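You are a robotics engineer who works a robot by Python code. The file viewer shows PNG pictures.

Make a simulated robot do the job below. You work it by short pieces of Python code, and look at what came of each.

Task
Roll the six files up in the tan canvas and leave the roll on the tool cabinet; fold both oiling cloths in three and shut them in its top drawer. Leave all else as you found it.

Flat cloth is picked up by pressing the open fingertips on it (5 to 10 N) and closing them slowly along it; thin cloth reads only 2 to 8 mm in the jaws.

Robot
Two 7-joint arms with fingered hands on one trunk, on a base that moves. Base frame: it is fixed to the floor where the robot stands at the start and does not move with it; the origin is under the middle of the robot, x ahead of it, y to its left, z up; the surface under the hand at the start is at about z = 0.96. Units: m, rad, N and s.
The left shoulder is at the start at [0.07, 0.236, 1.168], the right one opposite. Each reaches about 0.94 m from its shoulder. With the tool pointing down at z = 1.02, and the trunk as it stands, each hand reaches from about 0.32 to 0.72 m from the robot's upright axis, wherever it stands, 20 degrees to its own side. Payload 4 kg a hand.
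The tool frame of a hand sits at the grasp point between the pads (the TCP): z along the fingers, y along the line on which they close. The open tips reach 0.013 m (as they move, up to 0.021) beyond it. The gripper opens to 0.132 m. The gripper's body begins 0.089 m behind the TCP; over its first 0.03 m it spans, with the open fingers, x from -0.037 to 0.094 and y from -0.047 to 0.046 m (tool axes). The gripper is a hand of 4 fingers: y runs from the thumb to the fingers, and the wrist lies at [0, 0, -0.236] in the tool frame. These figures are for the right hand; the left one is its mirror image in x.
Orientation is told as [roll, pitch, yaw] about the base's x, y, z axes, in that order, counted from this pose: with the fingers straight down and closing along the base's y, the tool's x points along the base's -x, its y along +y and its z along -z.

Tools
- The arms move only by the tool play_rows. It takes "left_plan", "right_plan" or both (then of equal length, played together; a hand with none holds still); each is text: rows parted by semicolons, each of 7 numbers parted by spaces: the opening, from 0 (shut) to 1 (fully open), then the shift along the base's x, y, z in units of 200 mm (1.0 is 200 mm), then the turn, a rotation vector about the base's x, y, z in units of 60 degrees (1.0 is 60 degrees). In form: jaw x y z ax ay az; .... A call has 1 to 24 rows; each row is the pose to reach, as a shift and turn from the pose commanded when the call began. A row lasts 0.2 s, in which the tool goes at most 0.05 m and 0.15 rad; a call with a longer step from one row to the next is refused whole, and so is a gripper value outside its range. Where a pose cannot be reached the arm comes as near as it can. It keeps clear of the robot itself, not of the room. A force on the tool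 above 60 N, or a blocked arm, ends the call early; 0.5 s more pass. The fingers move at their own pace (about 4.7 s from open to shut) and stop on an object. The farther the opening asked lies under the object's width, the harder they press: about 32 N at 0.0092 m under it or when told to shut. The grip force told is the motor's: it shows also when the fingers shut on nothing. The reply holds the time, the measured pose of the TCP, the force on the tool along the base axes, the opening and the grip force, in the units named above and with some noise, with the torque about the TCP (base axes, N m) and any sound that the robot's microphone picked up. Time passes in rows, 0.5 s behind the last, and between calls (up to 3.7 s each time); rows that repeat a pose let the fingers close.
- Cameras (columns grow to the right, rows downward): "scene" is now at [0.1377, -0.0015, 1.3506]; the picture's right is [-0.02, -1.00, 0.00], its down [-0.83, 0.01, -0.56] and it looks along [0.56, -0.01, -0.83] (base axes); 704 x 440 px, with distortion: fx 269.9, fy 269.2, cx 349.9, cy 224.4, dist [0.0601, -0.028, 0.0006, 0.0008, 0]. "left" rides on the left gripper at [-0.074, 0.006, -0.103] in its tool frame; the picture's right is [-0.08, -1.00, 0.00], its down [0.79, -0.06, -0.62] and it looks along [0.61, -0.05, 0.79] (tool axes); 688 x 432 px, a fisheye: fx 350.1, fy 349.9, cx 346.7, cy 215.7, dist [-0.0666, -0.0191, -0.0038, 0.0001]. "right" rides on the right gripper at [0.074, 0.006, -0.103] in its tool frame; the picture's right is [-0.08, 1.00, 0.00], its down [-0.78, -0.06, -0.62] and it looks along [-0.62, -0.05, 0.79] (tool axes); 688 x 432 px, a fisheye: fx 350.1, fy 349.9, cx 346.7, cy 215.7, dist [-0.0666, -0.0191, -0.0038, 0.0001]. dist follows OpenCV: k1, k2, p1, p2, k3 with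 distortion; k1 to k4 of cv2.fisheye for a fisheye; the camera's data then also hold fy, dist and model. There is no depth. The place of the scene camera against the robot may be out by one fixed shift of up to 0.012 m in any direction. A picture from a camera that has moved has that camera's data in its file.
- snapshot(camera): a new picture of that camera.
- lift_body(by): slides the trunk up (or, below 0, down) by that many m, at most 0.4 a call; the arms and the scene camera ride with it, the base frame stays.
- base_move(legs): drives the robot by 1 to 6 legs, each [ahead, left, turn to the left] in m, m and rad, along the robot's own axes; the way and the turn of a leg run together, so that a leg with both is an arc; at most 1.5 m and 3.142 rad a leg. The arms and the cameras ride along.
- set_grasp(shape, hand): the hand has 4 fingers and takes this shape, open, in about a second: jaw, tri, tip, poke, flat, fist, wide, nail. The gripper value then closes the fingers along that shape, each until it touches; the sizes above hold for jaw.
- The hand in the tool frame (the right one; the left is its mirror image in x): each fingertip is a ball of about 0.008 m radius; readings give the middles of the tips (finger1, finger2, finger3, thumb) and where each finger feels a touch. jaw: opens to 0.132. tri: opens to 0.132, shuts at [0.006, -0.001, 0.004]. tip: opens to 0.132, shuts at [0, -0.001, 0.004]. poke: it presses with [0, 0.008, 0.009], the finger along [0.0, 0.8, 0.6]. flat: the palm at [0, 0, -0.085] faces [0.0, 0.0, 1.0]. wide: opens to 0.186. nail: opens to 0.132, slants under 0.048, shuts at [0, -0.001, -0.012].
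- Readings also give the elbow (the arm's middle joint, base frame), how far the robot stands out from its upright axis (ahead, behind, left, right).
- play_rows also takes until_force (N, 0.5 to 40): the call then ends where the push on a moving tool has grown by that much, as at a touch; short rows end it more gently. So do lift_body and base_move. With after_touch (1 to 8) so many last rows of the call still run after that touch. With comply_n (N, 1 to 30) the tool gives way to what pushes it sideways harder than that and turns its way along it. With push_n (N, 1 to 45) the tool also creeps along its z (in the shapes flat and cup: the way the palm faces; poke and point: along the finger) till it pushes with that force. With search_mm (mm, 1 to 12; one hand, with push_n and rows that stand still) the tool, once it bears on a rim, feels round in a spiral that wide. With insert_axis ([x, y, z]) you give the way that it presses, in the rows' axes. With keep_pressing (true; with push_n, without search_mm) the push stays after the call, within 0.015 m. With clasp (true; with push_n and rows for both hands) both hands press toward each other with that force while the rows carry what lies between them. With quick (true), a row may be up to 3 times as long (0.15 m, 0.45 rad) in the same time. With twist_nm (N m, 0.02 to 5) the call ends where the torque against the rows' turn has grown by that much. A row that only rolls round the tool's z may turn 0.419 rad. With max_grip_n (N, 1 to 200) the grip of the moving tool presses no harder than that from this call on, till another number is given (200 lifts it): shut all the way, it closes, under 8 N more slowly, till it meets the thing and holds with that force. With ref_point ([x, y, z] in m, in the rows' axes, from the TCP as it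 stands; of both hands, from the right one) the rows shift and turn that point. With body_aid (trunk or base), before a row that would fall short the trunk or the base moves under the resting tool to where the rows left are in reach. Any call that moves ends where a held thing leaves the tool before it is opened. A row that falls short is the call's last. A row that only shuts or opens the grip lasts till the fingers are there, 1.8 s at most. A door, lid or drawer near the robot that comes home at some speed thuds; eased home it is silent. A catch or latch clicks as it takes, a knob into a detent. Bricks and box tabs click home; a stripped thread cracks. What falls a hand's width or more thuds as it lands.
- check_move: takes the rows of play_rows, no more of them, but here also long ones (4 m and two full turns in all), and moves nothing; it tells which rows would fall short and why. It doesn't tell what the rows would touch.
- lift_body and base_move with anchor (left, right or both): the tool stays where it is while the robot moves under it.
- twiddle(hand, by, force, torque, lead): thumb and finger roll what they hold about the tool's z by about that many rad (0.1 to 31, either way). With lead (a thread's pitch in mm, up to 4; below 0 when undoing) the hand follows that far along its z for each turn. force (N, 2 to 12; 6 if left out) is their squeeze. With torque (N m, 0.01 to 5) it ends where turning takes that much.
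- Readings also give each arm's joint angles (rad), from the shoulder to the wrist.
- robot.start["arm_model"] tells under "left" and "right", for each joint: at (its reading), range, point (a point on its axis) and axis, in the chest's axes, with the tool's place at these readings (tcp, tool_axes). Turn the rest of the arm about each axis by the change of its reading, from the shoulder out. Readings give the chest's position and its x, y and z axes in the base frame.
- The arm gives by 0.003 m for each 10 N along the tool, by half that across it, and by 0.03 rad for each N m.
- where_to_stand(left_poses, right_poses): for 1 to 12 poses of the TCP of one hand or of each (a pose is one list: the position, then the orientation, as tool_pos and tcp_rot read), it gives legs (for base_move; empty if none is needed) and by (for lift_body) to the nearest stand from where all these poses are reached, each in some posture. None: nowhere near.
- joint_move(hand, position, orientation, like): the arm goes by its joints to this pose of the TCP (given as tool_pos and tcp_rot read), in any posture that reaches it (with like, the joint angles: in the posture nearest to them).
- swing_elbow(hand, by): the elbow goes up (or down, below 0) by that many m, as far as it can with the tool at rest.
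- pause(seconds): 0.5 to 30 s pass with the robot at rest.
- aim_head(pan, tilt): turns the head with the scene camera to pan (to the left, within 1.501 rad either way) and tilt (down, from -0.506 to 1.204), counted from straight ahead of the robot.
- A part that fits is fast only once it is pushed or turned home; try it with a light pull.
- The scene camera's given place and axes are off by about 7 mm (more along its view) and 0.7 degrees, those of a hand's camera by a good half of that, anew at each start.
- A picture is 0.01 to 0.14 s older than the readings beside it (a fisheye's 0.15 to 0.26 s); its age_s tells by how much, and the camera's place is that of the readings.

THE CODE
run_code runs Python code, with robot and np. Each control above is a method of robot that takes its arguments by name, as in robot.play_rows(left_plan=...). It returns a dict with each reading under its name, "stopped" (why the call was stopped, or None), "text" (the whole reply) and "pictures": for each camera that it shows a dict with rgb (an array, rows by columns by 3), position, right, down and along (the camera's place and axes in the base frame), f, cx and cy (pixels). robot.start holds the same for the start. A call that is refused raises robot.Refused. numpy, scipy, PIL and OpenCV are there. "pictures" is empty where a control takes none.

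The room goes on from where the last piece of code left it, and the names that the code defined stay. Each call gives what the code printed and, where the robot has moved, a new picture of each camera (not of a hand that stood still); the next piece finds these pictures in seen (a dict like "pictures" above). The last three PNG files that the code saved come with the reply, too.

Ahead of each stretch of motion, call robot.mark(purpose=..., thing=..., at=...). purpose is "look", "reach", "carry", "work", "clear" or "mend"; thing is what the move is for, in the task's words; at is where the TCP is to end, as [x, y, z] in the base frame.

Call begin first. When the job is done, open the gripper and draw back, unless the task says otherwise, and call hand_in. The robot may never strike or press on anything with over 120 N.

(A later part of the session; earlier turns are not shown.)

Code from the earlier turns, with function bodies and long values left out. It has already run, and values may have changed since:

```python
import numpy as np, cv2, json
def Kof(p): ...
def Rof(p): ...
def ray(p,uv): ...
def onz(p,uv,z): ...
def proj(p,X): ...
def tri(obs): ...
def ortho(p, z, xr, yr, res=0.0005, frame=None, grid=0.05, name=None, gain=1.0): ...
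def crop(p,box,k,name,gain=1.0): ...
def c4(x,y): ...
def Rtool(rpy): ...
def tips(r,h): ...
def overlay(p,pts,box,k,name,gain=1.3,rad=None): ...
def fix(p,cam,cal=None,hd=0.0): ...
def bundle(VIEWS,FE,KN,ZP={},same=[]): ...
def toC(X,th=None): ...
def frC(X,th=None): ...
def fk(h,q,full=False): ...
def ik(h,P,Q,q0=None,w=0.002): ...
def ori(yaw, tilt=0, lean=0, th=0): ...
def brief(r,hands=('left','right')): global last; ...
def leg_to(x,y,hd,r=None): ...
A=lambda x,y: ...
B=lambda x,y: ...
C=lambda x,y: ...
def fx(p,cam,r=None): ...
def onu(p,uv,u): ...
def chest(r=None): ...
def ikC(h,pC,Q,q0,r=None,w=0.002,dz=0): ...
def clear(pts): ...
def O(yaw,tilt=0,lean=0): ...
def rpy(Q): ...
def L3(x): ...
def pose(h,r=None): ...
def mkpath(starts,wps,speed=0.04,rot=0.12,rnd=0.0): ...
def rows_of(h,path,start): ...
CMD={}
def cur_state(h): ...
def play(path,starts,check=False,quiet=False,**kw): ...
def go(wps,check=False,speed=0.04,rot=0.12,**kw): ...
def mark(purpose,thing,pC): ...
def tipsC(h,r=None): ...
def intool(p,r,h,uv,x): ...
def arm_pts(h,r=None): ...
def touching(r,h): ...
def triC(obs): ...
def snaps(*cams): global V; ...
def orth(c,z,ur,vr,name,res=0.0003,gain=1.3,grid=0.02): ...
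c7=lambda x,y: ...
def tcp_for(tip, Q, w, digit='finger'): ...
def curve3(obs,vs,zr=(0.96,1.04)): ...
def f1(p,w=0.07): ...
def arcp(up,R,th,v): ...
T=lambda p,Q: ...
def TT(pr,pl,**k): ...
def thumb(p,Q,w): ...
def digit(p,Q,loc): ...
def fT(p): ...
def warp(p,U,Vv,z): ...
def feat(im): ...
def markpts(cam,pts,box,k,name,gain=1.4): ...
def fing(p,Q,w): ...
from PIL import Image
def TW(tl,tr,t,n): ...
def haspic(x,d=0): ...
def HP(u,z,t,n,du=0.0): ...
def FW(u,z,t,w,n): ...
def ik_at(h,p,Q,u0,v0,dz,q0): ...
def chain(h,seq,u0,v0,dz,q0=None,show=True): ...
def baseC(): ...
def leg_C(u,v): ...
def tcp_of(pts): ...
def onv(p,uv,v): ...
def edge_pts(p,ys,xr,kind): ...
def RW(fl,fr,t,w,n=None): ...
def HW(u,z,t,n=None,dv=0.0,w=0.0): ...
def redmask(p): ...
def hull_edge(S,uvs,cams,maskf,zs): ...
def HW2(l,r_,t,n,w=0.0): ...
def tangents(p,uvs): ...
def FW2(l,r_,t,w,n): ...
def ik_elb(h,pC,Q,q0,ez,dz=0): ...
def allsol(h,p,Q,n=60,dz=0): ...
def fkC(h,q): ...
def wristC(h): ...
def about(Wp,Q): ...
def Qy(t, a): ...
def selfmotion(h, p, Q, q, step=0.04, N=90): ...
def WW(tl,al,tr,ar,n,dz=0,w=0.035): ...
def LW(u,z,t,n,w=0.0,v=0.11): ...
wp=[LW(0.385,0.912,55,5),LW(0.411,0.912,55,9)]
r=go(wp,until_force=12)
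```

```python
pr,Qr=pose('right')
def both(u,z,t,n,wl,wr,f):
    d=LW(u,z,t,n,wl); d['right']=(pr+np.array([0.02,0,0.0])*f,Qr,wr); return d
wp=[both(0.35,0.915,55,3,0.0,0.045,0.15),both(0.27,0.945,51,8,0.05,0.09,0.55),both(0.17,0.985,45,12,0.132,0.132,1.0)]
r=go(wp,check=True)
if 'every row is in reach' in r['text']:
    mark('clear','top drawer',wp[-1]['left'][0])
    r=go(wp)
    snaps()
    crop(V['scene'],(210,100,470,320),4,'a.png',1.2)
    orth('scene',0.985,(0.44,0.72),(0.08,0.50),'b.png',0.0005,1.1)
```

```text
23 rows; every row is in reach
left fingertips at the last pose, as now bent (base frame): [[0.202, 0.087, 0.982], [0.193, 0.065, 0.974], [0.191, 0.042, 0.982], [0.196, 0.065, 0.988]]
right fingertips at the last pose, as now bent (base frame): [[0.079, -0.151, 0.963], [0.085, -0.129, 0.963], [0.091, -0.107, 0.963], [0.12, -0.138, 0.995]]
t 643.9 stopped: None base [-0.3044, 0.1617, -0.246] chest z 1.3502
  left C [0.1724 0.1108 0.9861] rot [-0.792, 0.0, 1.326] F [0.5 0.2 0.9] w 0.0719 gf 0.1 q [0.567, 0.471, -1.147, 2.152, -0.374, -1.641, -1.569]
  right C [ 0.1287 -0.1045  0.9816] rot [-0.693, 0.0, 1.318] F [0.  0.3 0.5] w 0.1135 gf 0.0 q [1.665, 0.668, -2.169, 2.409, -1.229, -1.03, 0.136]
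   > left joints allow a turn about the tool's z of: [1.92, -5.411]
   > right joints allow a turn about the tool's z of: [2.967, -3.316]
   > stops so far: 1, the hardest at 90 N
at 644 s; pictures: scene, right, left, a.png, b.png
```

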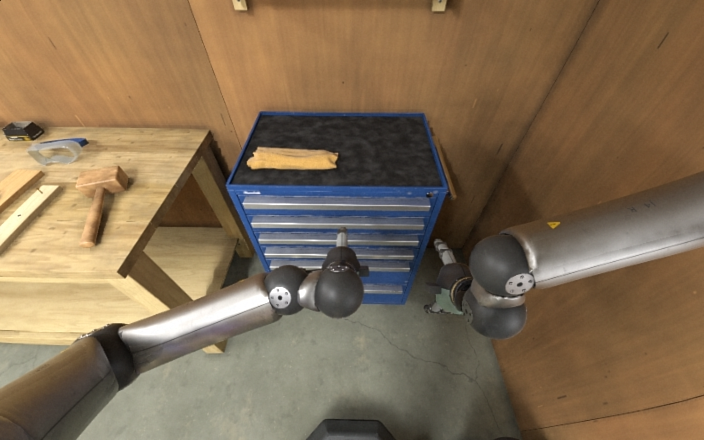

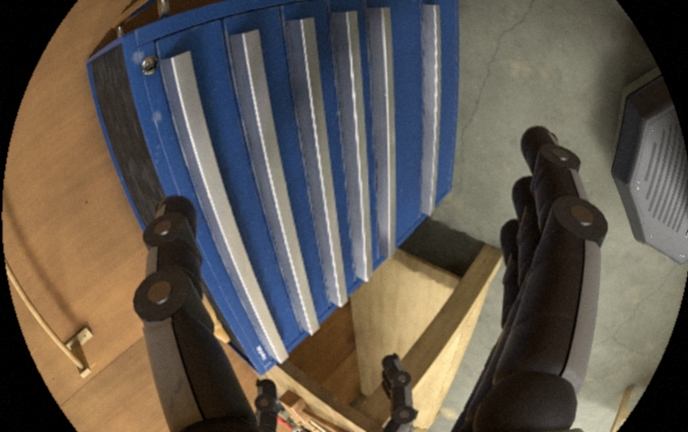

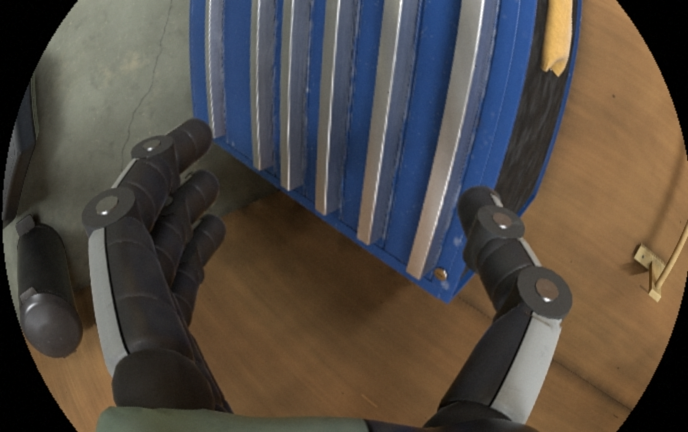

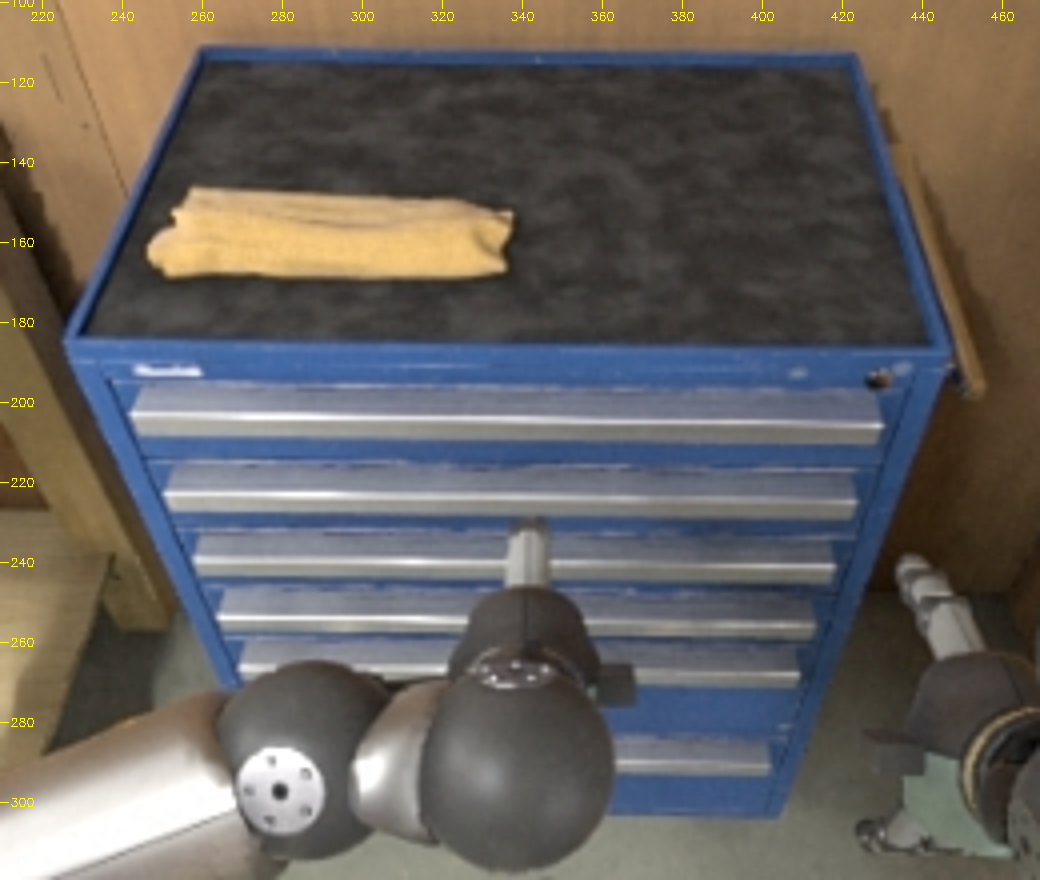

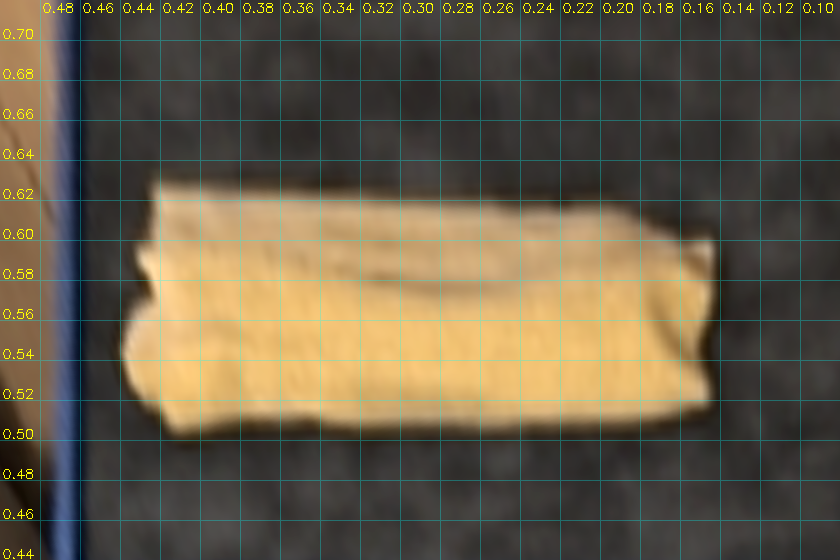

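```python
snaps('scene')
a=robot.start['pictures']['scene']['rgb']; b=V['scene']['rgb']
Image.fromarray(np.vstack([a,b])).resize((1056,1320),Image.BICUBIC).save('a.png')
```

```text
at 645 s; pictures: a.png
```

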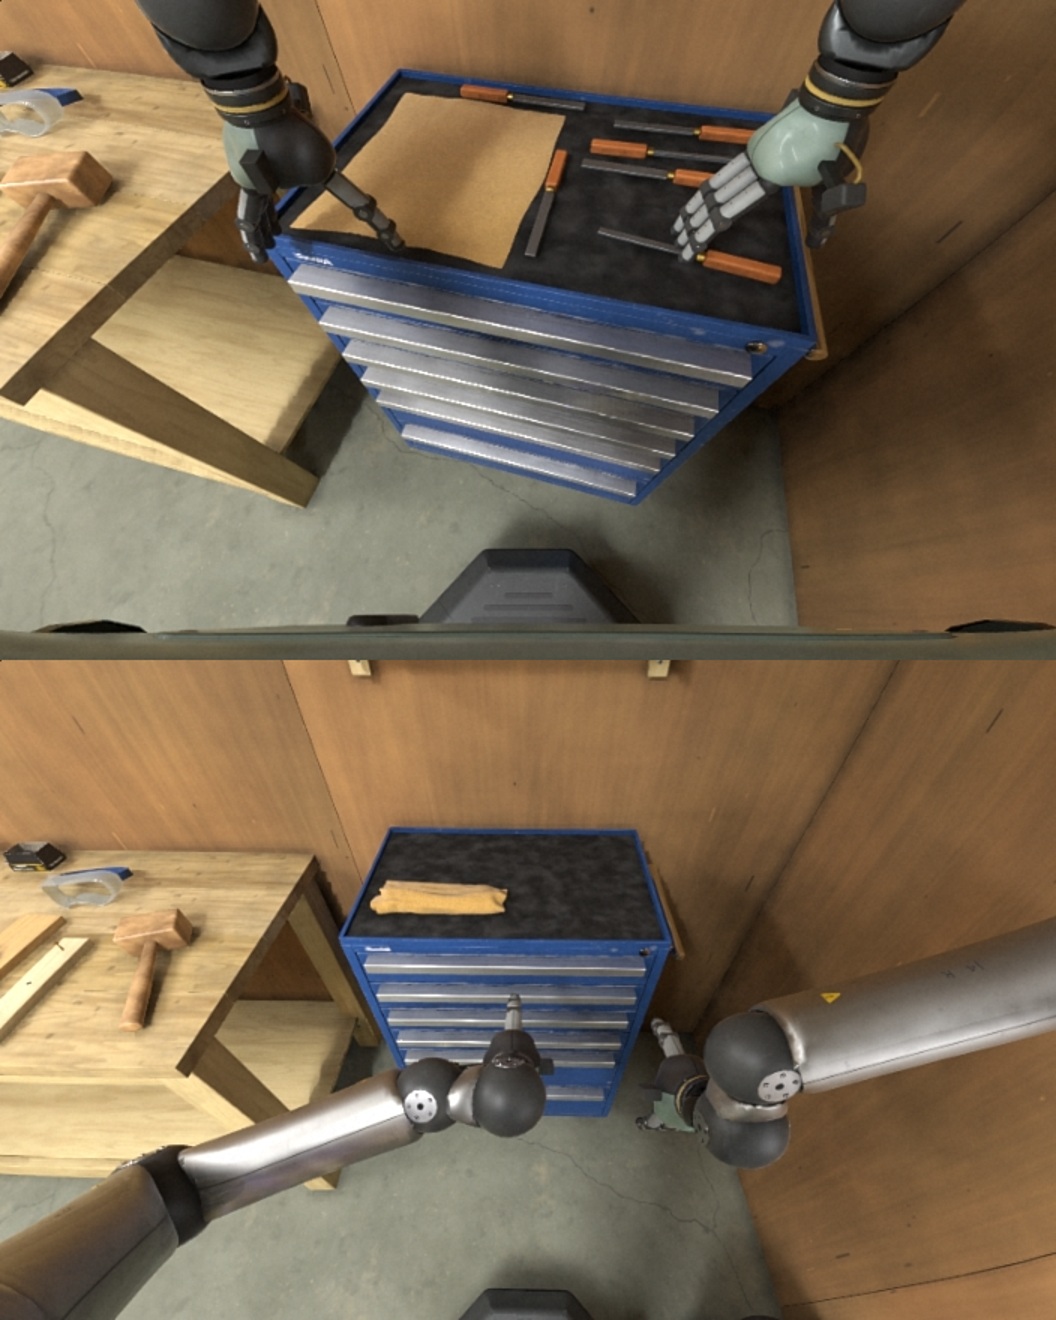

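Request:
hand_in()

```text
Handed in.
```

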